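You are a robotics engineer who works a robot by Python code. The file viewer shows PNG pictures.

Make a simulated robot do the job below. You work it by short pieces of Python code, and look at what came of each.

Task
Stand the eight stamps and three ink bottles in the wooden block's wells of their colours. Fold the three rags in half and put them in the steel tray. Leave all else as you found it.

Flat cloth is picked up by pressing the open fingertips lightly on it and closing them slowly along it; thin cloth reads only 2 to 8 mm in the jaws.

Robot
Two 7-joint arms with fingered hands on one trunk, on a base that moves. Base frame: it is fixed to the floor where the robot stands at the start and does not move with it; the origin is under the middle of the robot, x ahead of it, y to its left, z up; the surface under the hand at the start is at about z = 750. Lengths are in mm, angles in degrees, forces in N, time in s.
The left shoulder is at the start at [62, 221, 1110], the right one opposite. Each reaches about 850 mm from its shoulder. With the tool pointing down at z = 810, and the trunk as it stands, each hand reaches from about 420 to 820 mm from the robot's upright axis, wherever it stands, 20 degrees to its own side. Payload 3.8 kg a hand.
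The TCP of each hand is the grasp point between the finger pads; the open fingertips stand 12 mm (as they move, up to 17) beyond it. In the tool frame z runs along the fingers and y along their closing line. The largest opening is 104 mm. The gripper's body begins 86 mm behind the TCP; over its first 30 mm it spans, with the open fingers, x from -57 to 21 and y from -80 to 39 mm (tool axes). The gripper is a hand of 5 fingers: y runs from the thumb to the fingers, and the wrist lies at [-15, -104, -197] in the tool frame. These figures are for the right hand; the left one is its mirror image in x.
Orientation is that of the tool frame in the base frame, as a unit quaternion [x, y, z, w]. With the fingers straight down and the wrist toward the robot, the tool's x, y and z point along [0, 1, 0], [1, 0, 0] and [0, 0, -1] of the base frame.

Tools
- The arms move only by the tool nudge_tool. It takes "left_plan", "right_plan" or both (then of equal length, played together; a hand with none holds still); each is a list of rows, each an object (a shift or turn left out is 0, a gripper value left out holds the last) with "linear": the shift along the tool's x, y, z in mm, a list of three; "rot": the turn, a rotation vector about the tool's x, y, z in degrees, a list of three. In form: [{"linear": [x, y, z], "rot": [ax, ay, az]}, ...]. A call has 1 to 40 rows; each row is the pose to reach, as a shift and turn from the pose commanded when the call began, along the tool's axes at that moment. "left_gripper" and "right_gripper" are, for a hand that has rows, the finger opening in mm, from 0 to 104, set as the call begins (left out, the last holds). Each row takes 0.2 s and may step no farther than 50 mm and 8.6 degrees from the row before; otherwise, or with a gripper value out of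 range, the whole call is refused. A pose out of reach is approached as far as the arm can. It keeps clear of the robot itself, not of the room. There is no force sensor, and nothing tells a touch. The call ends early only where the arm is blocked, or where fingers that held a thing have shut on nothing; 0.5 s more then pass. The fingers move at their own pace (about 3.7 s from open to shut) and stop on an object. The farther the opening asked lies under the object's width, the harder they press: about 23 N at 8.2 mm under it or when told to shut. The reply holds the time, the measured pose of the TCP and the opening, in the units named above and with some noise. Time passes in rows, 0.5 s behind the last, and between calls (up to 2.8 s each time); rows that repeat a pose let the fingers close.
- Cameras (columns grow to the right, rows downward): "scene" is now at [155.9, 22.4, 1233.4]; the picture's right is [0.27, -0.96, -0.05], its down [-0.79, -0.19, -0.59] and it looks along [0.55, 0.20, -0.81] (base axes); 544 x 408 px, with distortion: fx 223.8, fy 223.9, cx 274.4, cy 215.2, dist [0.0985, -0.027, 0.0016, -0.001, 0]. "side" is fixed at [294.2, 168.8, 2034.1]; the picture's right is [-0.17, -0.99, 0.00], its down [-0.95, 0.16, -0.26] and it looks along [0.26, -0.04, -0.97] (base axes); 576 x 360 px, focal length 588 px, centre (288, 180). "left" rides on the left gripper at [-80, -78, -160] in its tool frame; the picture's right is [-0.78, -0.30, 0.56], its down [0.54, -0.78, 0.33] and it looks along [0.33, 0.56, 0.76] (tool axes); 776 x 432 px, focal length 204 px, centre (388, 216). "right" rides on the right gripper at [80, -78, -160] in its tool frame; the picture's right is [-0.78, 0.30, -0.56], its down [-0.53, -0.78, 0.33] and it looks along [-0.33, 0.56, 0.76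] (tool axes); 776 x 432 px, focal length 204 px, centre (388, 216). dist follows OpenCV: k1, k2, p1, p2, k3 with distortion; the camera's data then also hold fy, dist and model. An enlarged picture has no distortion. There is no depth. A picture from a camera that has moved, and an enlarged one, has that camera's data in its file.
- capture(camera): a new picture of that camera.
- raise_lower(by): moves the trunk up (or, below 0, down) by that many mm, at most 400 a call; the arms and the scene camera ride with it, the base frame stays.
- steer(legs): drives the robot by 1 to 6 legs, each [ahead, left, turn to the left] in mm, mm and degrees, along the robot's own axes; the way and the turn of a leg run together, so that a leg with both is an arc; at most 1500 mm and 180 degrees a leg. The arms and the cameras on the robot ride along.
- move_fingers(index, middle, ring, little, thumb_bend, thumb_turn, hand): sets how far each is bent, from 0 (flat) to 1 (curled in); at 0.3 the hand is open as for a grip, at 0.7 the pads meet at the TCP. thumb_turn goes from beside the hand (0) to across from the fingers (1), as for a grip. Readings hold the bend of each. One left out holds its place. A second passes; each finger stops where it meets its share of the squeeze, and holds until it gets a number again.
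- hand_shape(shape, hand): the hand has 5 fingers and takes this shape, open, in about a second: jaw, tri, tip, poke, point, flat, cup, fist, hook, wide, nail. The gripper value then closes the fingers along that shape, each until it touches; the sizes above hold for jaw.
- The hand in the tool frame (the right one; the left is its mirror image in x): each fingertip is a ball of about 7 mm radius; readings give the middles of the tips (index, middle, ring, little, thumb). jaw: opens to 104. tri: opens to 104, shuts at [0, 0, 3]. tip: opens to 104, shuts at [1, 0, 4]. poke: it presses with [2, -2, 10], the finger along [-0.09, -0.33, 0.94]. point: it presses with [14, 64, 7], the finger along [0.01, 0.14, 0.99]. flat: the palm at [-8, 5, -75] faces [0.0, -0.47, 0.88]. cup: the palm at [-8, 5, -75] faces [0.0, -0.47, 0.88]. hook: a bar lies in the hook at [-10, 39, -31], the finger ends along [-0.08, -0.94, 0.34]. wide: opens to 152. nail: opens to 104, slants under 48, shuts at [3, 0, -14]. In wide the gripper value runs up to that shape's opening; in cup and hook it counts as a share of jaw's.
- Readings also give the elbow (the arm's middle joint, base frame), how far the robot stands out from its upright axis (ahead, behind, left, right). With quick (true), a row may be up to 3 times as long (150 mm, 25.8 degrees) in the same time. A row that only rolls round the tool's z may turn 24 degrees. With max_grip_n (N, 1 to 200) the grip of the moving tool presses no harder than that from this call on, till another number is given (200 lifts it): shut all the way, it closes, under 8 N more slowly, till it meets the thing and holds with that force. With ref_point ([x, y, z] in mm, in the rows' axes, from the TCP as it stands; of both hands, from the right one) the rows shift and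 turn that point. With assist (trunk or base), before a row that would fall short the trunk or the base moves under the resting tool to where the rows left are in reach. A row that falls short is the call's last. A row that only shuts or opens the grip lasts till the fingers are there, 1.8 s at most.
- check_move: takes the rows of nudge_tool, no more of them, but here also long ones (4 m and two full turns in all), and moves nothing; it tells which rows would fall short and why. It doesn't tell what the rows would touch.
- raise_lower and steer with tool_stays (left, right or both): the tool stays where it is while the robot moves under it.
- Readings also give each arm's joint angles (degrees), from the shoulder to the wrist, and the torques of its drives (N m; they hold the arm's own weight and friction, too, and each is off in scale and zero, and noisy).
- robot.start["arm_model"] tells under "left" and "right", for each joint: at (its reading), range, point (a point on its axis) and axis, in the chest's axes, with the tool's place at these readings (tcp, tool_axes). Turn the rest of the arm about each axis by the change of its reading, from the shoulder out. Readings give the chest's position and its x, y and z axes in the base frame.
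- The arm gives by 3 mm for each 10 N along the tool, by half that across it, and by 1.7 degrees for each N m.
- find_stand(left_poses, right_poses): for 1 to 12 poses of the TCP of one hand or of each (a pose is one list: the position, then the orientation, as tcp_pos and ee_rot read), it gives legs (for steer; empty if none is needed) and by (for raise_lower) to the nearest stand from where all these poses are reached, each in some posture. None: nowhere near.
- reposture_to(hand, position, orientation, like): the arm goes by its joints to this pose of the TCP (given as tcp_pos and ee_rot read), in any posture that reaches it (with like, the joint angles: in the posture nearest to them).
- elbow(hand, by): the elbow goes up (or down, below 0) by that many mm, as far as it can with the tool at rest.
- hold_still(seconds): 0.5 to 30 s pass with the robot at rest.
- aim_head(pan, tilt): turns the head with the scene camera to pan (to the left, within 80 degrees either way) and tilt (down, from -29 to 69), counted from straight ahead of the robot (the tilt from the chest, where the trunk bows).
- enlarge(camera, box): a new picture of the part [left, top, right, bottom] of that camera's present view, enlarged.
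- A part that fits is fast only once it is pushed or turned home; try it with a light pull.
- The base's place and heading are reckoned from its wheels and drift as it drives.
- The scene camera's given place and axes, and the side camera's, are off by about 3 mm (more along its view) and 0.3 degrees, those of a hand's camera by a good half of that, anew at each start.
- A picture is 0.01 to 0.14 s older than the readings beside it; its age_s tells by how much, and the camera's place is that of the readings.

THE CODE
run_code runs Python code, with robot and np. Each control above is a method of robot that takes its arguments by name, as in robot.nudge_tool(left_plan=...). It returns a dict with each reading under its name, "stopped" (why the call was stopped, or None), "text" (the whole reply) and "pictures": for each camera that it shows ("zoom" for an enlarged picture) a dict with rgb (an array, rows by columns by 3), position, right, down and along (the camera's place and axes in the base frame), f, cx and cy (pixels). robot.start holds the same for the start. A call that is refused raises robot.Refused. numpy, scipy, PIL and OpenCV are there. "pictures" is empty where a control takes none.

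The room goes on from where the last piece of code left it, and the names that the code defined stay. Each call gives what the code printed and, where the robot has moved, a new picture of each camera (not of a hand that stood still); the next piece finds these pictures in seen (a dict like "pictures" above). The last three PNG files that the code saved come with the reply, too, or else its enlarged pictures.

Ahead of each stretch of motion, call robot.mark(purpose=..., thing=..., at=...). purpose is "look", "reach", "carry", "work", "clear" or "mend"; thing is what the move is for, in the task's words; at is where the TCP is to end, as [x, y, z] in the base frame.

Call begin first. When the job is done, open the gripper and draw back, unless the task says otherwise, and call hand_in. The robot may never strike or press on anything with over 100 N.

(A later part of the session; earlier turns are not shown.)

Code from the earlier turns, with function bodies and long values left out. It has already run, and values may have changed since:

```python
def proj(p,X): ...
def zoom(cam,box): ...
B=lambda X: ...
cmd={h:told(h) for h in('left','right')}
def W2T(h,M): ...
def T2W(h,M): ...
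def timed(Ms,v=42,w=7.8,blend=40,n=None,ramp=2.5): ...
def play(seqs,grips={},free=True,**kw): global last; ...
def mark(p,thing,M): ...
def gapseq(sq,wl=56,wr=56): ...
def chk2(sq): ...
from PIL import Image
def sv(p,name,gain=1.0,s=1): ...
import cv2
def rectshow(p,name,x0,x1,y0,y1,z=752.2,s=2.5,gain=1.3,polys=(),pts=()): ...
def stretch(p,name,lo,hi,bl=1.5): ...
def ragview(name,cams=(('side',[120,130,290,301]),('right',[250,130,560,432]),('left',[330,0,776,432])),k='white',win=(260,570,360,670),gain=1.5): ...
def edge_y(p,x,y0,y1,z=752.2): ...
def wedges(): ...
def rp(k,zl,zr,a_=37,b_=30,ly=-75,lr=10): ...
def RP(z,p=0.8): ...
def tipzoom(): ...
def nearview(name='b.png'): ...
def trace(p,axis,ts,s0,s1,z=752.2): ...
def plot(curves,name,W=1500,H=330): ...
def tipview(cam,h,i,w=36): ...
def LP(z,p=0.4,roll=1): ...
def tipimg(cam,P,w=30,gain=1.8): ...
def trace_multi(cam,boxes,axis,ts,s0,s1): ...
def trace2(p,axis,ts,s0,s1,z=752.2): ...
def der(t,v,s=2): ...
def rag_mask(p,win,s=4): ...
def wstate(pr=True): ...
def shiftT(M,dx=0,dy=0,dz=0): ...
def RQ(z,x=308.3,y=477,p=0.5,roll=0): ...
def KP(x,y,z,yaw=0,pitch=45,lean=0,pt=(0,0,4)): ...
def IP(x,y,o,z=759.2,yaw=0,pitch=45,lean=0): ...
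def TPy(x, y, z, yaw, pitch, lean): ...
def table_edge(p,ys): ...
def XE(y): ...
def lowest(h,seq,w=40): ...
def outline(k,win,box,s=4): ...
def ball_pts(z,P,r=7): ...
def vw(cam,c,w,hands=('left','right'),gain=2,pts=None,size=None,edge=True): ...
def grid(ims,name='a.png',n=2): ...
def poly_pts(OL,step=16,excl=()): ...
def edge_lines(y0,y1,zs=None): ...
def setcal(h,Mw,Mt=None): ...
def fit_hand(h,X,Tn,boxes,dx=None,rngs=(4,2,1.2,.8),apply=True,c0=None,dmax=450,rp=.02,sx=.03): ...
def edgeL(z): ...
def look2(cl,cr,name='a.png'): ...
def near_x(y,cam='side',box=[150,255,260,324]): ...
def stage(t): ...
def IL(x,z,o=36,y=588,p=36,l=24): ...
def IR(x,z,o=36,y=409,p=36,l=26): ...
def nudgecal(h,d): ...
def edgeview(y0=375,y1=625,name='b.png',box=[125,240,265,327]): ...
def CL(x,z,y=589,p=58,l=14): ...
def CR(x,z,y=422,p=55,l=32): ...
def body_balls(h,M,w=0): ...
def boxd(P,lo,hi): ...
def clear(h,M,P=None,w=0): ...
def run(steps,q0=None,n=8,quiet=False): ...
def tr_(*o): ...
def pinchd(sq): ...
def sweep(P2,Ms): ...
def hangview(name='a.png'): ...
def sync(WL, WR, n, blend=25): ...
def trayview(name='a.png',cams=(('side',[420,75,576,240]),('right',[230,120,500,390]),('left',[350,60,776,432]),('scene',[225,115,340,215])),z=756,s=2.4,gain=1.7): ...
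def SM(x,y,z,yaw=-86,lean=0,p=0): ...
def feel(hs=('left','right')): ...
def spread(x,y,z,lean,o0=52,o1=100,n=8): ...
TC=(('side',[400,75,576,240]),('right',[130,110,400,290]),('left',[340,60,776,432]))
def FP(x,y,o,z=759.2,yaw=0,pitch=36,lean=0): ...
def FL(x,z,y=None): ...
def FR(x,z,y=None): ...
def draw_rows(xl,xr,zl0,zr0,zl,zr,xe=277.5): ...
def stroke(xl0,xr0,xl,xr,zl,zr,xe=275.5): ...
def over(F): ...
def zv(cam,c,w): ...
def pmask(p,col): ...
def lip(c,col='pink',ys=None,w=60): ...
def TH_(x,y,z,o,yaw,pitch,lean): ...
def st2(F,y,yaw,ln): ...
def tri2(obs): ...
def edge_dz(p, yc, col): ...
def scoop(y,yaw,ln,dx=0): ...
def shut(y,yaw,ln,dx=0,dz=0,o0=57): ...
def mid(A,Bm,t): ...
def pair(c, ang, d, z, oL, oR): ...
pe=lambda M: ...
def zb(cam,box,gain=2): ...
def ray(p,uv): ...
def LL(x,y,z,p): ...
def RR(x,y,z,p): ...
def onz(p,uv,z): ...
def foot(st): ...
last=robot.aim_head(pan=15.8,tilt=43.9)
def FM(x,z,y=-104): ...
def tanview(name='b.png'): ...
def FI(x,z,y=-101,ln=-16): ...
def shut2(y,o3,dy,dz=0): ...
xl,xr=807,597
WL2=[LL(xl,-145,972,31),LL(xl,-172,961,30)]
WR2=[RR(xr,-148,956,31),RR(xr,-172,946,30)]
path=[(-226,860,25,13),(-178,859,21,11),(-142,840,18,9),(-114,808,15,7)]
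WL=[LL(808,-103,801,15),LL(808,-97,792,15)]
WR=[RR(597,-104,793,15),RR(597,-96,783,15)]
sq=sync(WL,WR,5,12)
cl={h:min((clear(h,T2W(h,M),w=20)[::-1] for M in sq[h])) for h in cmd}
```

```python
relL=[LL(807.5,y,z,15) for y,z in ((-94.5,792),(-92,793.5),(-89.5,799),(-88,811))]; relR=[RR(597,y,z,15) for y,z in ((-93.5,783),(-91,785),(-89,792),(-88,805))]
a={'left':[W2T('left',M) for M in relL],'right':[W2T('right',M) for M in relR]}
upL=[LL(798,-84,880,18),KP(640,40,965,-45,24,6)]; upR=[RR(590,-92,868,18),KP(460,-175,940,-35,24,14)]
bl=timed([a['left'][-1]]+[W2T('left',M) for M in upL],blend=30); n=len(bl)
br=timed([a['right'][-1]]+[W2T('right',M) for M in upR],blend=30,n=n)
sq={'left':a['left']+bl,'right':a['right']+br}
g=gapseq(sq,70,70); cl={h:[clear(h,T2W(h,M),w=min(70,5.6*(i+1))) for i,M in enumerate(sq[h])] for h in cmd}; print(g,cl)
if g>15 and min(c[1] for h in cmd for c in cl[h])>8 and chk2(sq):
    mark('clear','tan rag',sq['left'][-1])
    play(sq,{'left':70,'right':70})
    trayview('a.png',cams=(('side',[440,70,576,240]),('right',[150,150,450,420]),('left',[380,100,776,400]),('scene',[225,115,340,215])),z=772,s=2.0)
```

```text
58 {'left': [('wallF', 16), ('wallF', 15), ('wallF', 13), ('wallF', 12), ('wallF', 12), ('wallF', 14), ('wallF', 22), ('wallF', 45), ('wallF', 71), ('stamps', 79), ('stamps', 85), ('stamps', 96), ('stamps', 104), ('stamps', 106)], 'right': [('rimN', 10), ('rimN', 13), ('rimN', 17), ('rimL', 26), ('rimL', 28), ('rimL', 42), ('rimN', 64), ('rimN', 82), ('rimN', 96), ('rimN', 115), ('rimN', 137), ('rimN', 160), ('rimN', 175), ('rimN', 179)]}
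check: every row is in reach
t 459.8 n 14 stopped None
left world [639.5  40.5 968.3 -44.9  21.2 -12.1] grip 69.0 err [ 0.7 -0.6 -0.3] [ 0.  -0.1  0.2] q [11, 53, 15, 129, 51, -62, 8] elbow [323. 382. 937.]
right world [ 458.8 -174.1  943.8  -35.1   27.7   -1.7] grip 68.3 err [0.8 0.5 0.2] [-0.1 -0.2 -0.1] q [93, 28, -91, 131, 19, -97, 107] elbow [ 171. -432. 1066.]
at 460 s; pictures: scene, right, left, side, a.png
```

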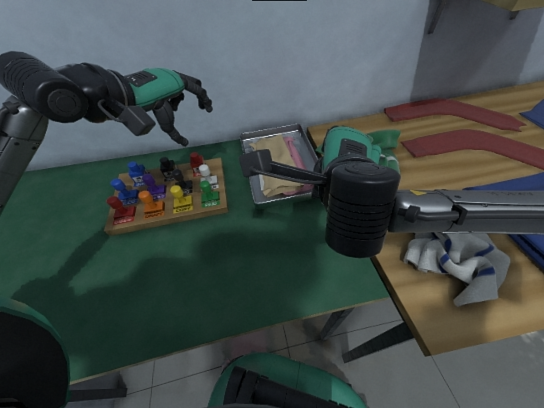

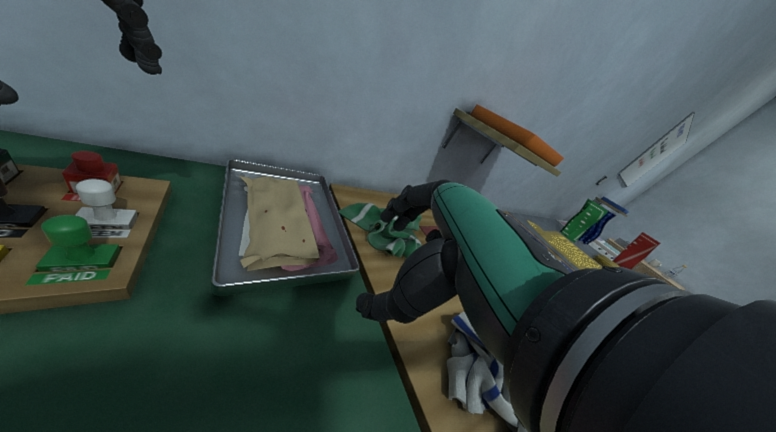

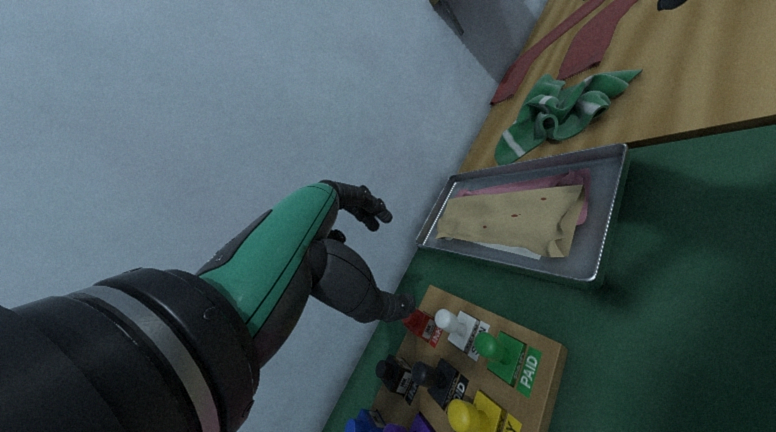

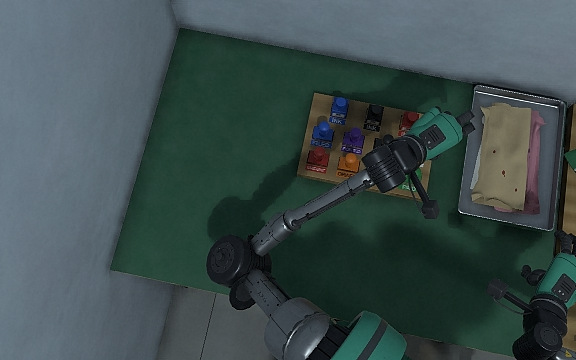

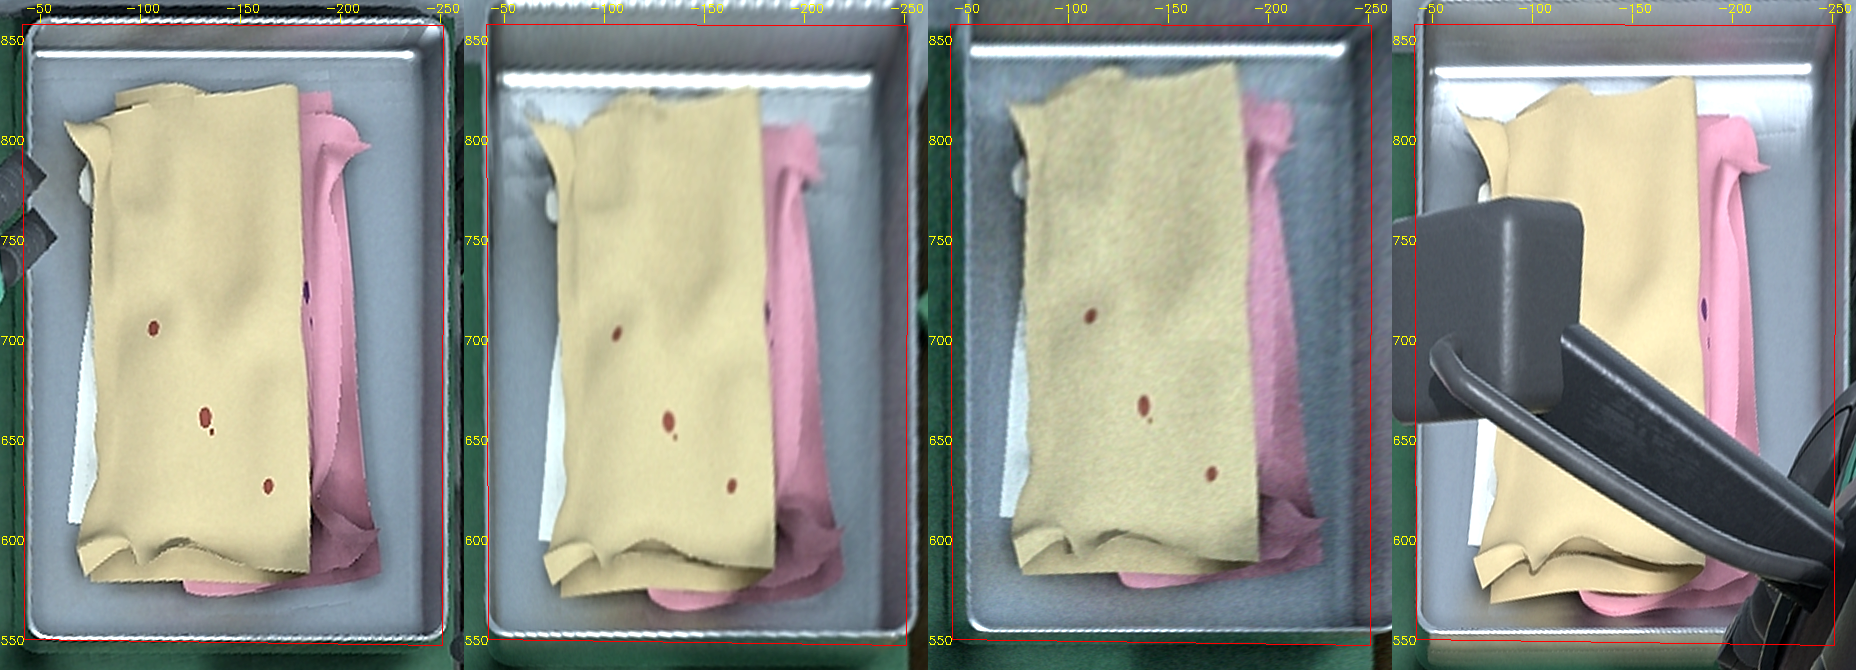

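```python
z1,a1=zb('right',[200,155,380,290],2); z2,a2=zb('left',[410,140,640,290],2.3); z3,a3=zb('side',[446,90,576,228],1.6); z4,a4=zb('scene',[95,140,240,240],1.8)
ims=[np.clip(z['rgb']*g,0,255).astype(np.uint8) for z,g in ((z1,2),(z2,2.3),(z3,1.6),(z4,1.8))]
def pad(a): o=np.zeros((486,776,3),np.uint8); o[:a.shape[0],:a.shape[1]]=a; return o
grid([pad(i) for i in ims],'a.png')
def spots(p,P0):
    out=[]
    a=p['rgb'].astype(float)+1; m=((a[...,0]/a[...,1]>1.45)&(a[...,0]>25)).astype(np.uint8); n,lab,stt,cen=cv2.connectedComponentsWithStats(m)
    for X in P0:
        uv=proj(p,np.array([B(X)]))[0]; d=np.linalg.norm(cen[1:]-uv,axis=1)+1e3*((stt[1:,4]<12)|(stt[1:,4]>900)); out.append(cen[1+d.argmin()])
    return out
P0=[(705,-107,775),(661,-132,775),(627,-164,775)]
S=[spots(p,P0) for p in (z1,z2,z3)]
for i in range(3): print(tri2([(p,S[k][i]) for k,p in enumerate((z1,z2,z3))]))
```

```text
(array([ 706. , -106.6,  774.3]), [[1.6, -5.4], [4.9, 5.2], [1.6, -0.4]])
(array([ 661.3, -132.3,  775.2]), [[1.6, -5.8], [5.8, 5.6], [1.7, -0.3]])
(array([ 625.7, -162.4,  779.1]), [[1.2, -5.9], [6.9, 5.5], [1.8, -0.3]])
at 460 s; pictures: a.png
```

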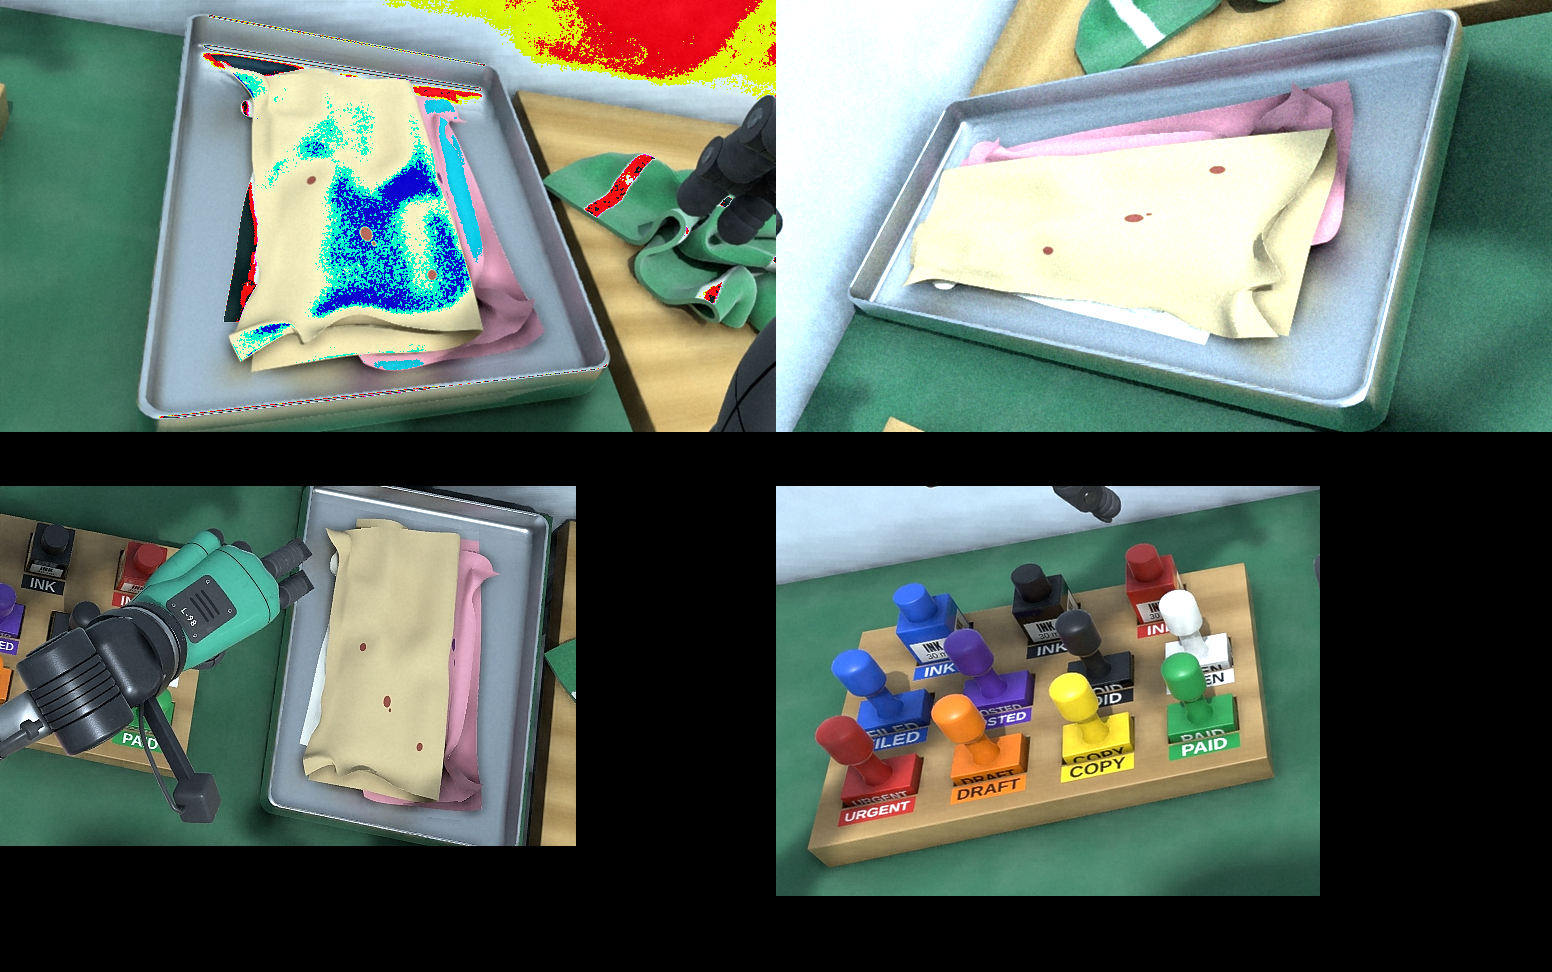

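```python
g=lambda a,k:np.clip(a.astype(float)*k,0,255).astype(np.uint8)
s0=robot.start['pictures']['side']['rgb']; s1=robot.capture(camera='side')['pictures']['side']['rgb']
Image.fromarray(np.concatenate([cv2.resize(g(s,1.5),None,fx=1.4,fy=1.4) for s in (s0,s1)],1)).save('a.png')
z1=zoom('scene',[100,145,232,240]); z2=zoom('left',[350,270,600,432]); z3=zoom('right',[0,130,200,320])
grid([pad(g(z1['rgb'],1.9)),pad(g(z2['rgb'],2.3)),pad(g(z3['rgb'],1.9)),pad(g(robot.start['pictures']['scene']['rgb'],1.6))],'b.png')
print(last['left_grip_width'],last['right_grip_width'])
```

```text
69.0 68.3
at 460 s; pictures: a.png, b.png
```

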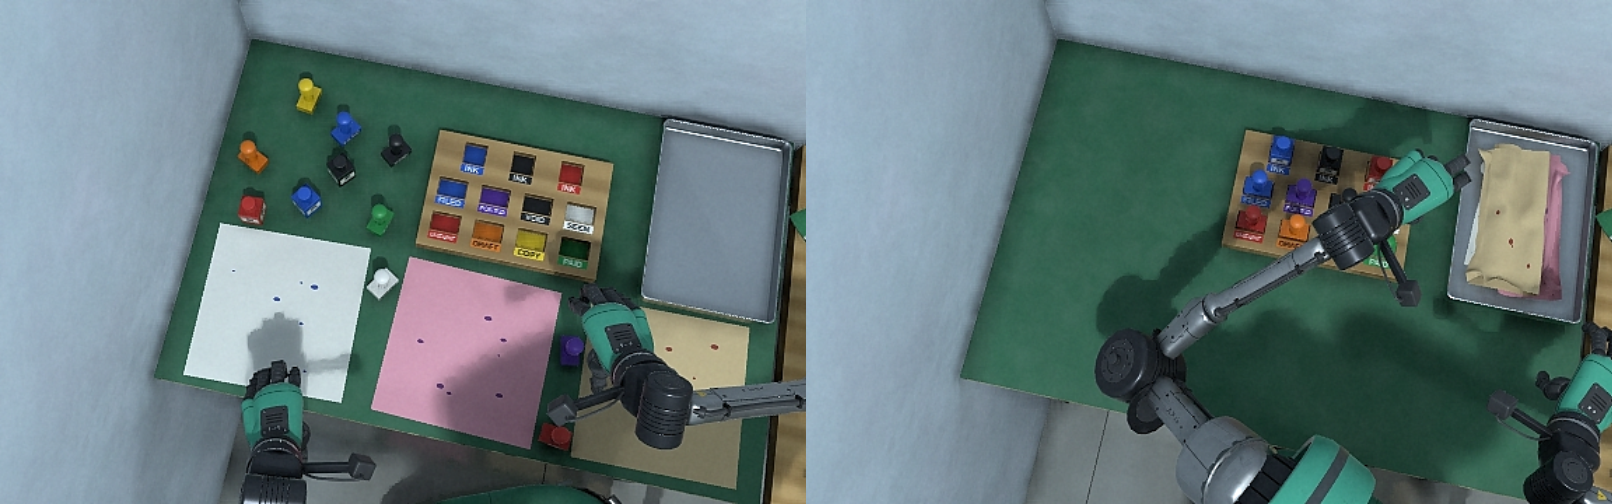

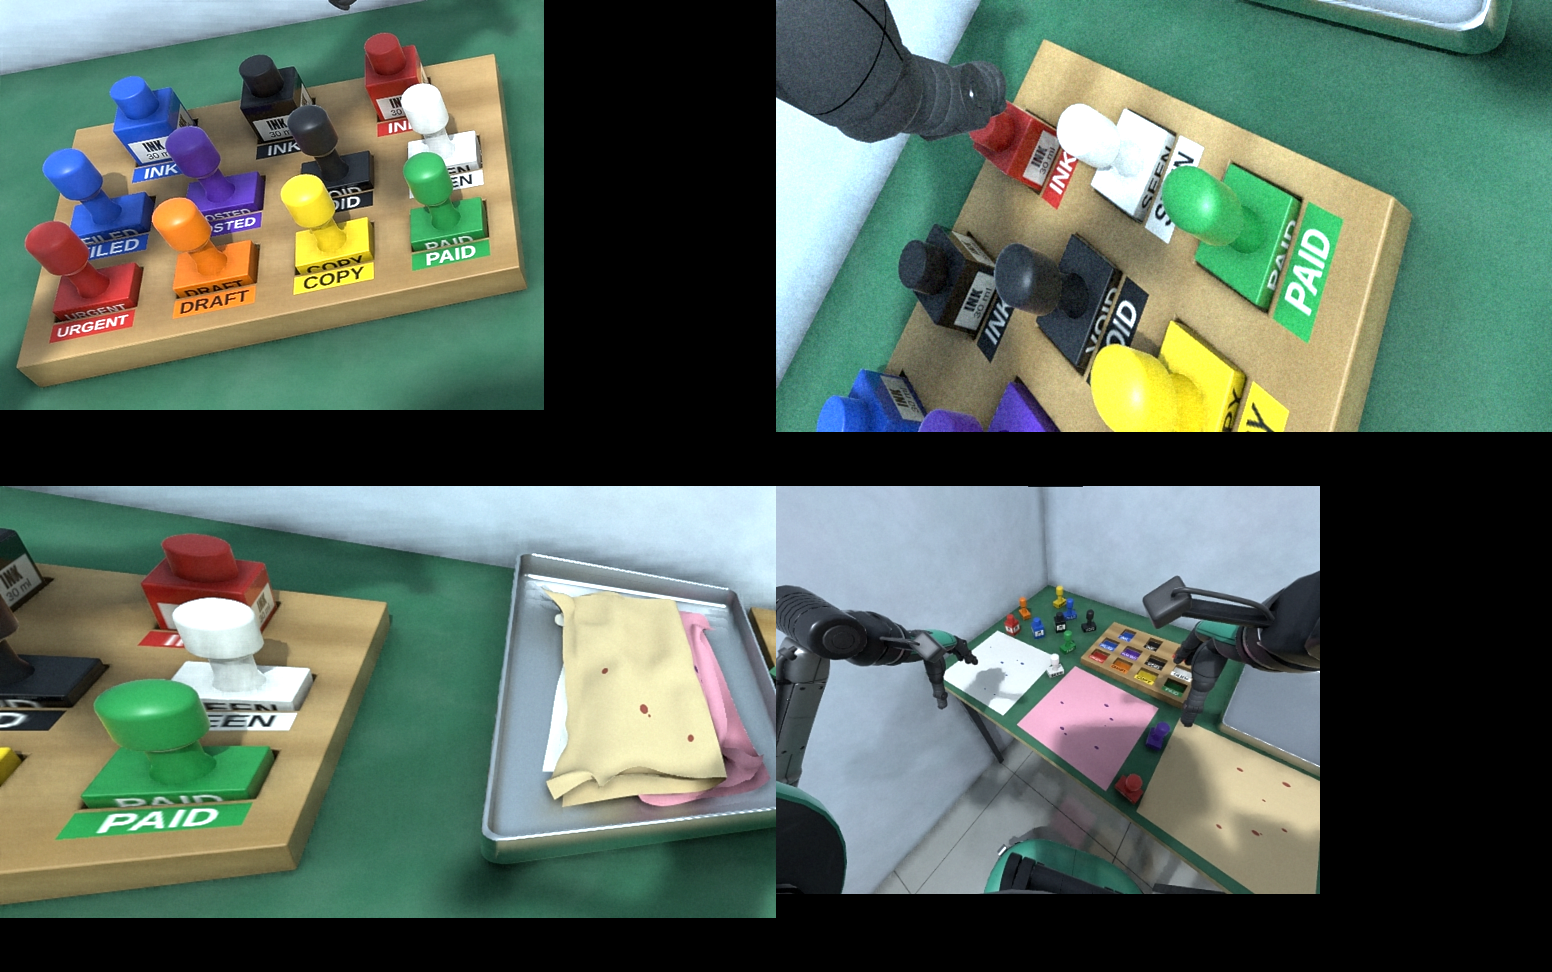

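Request:
hand_in()

```text
Handed in.
```

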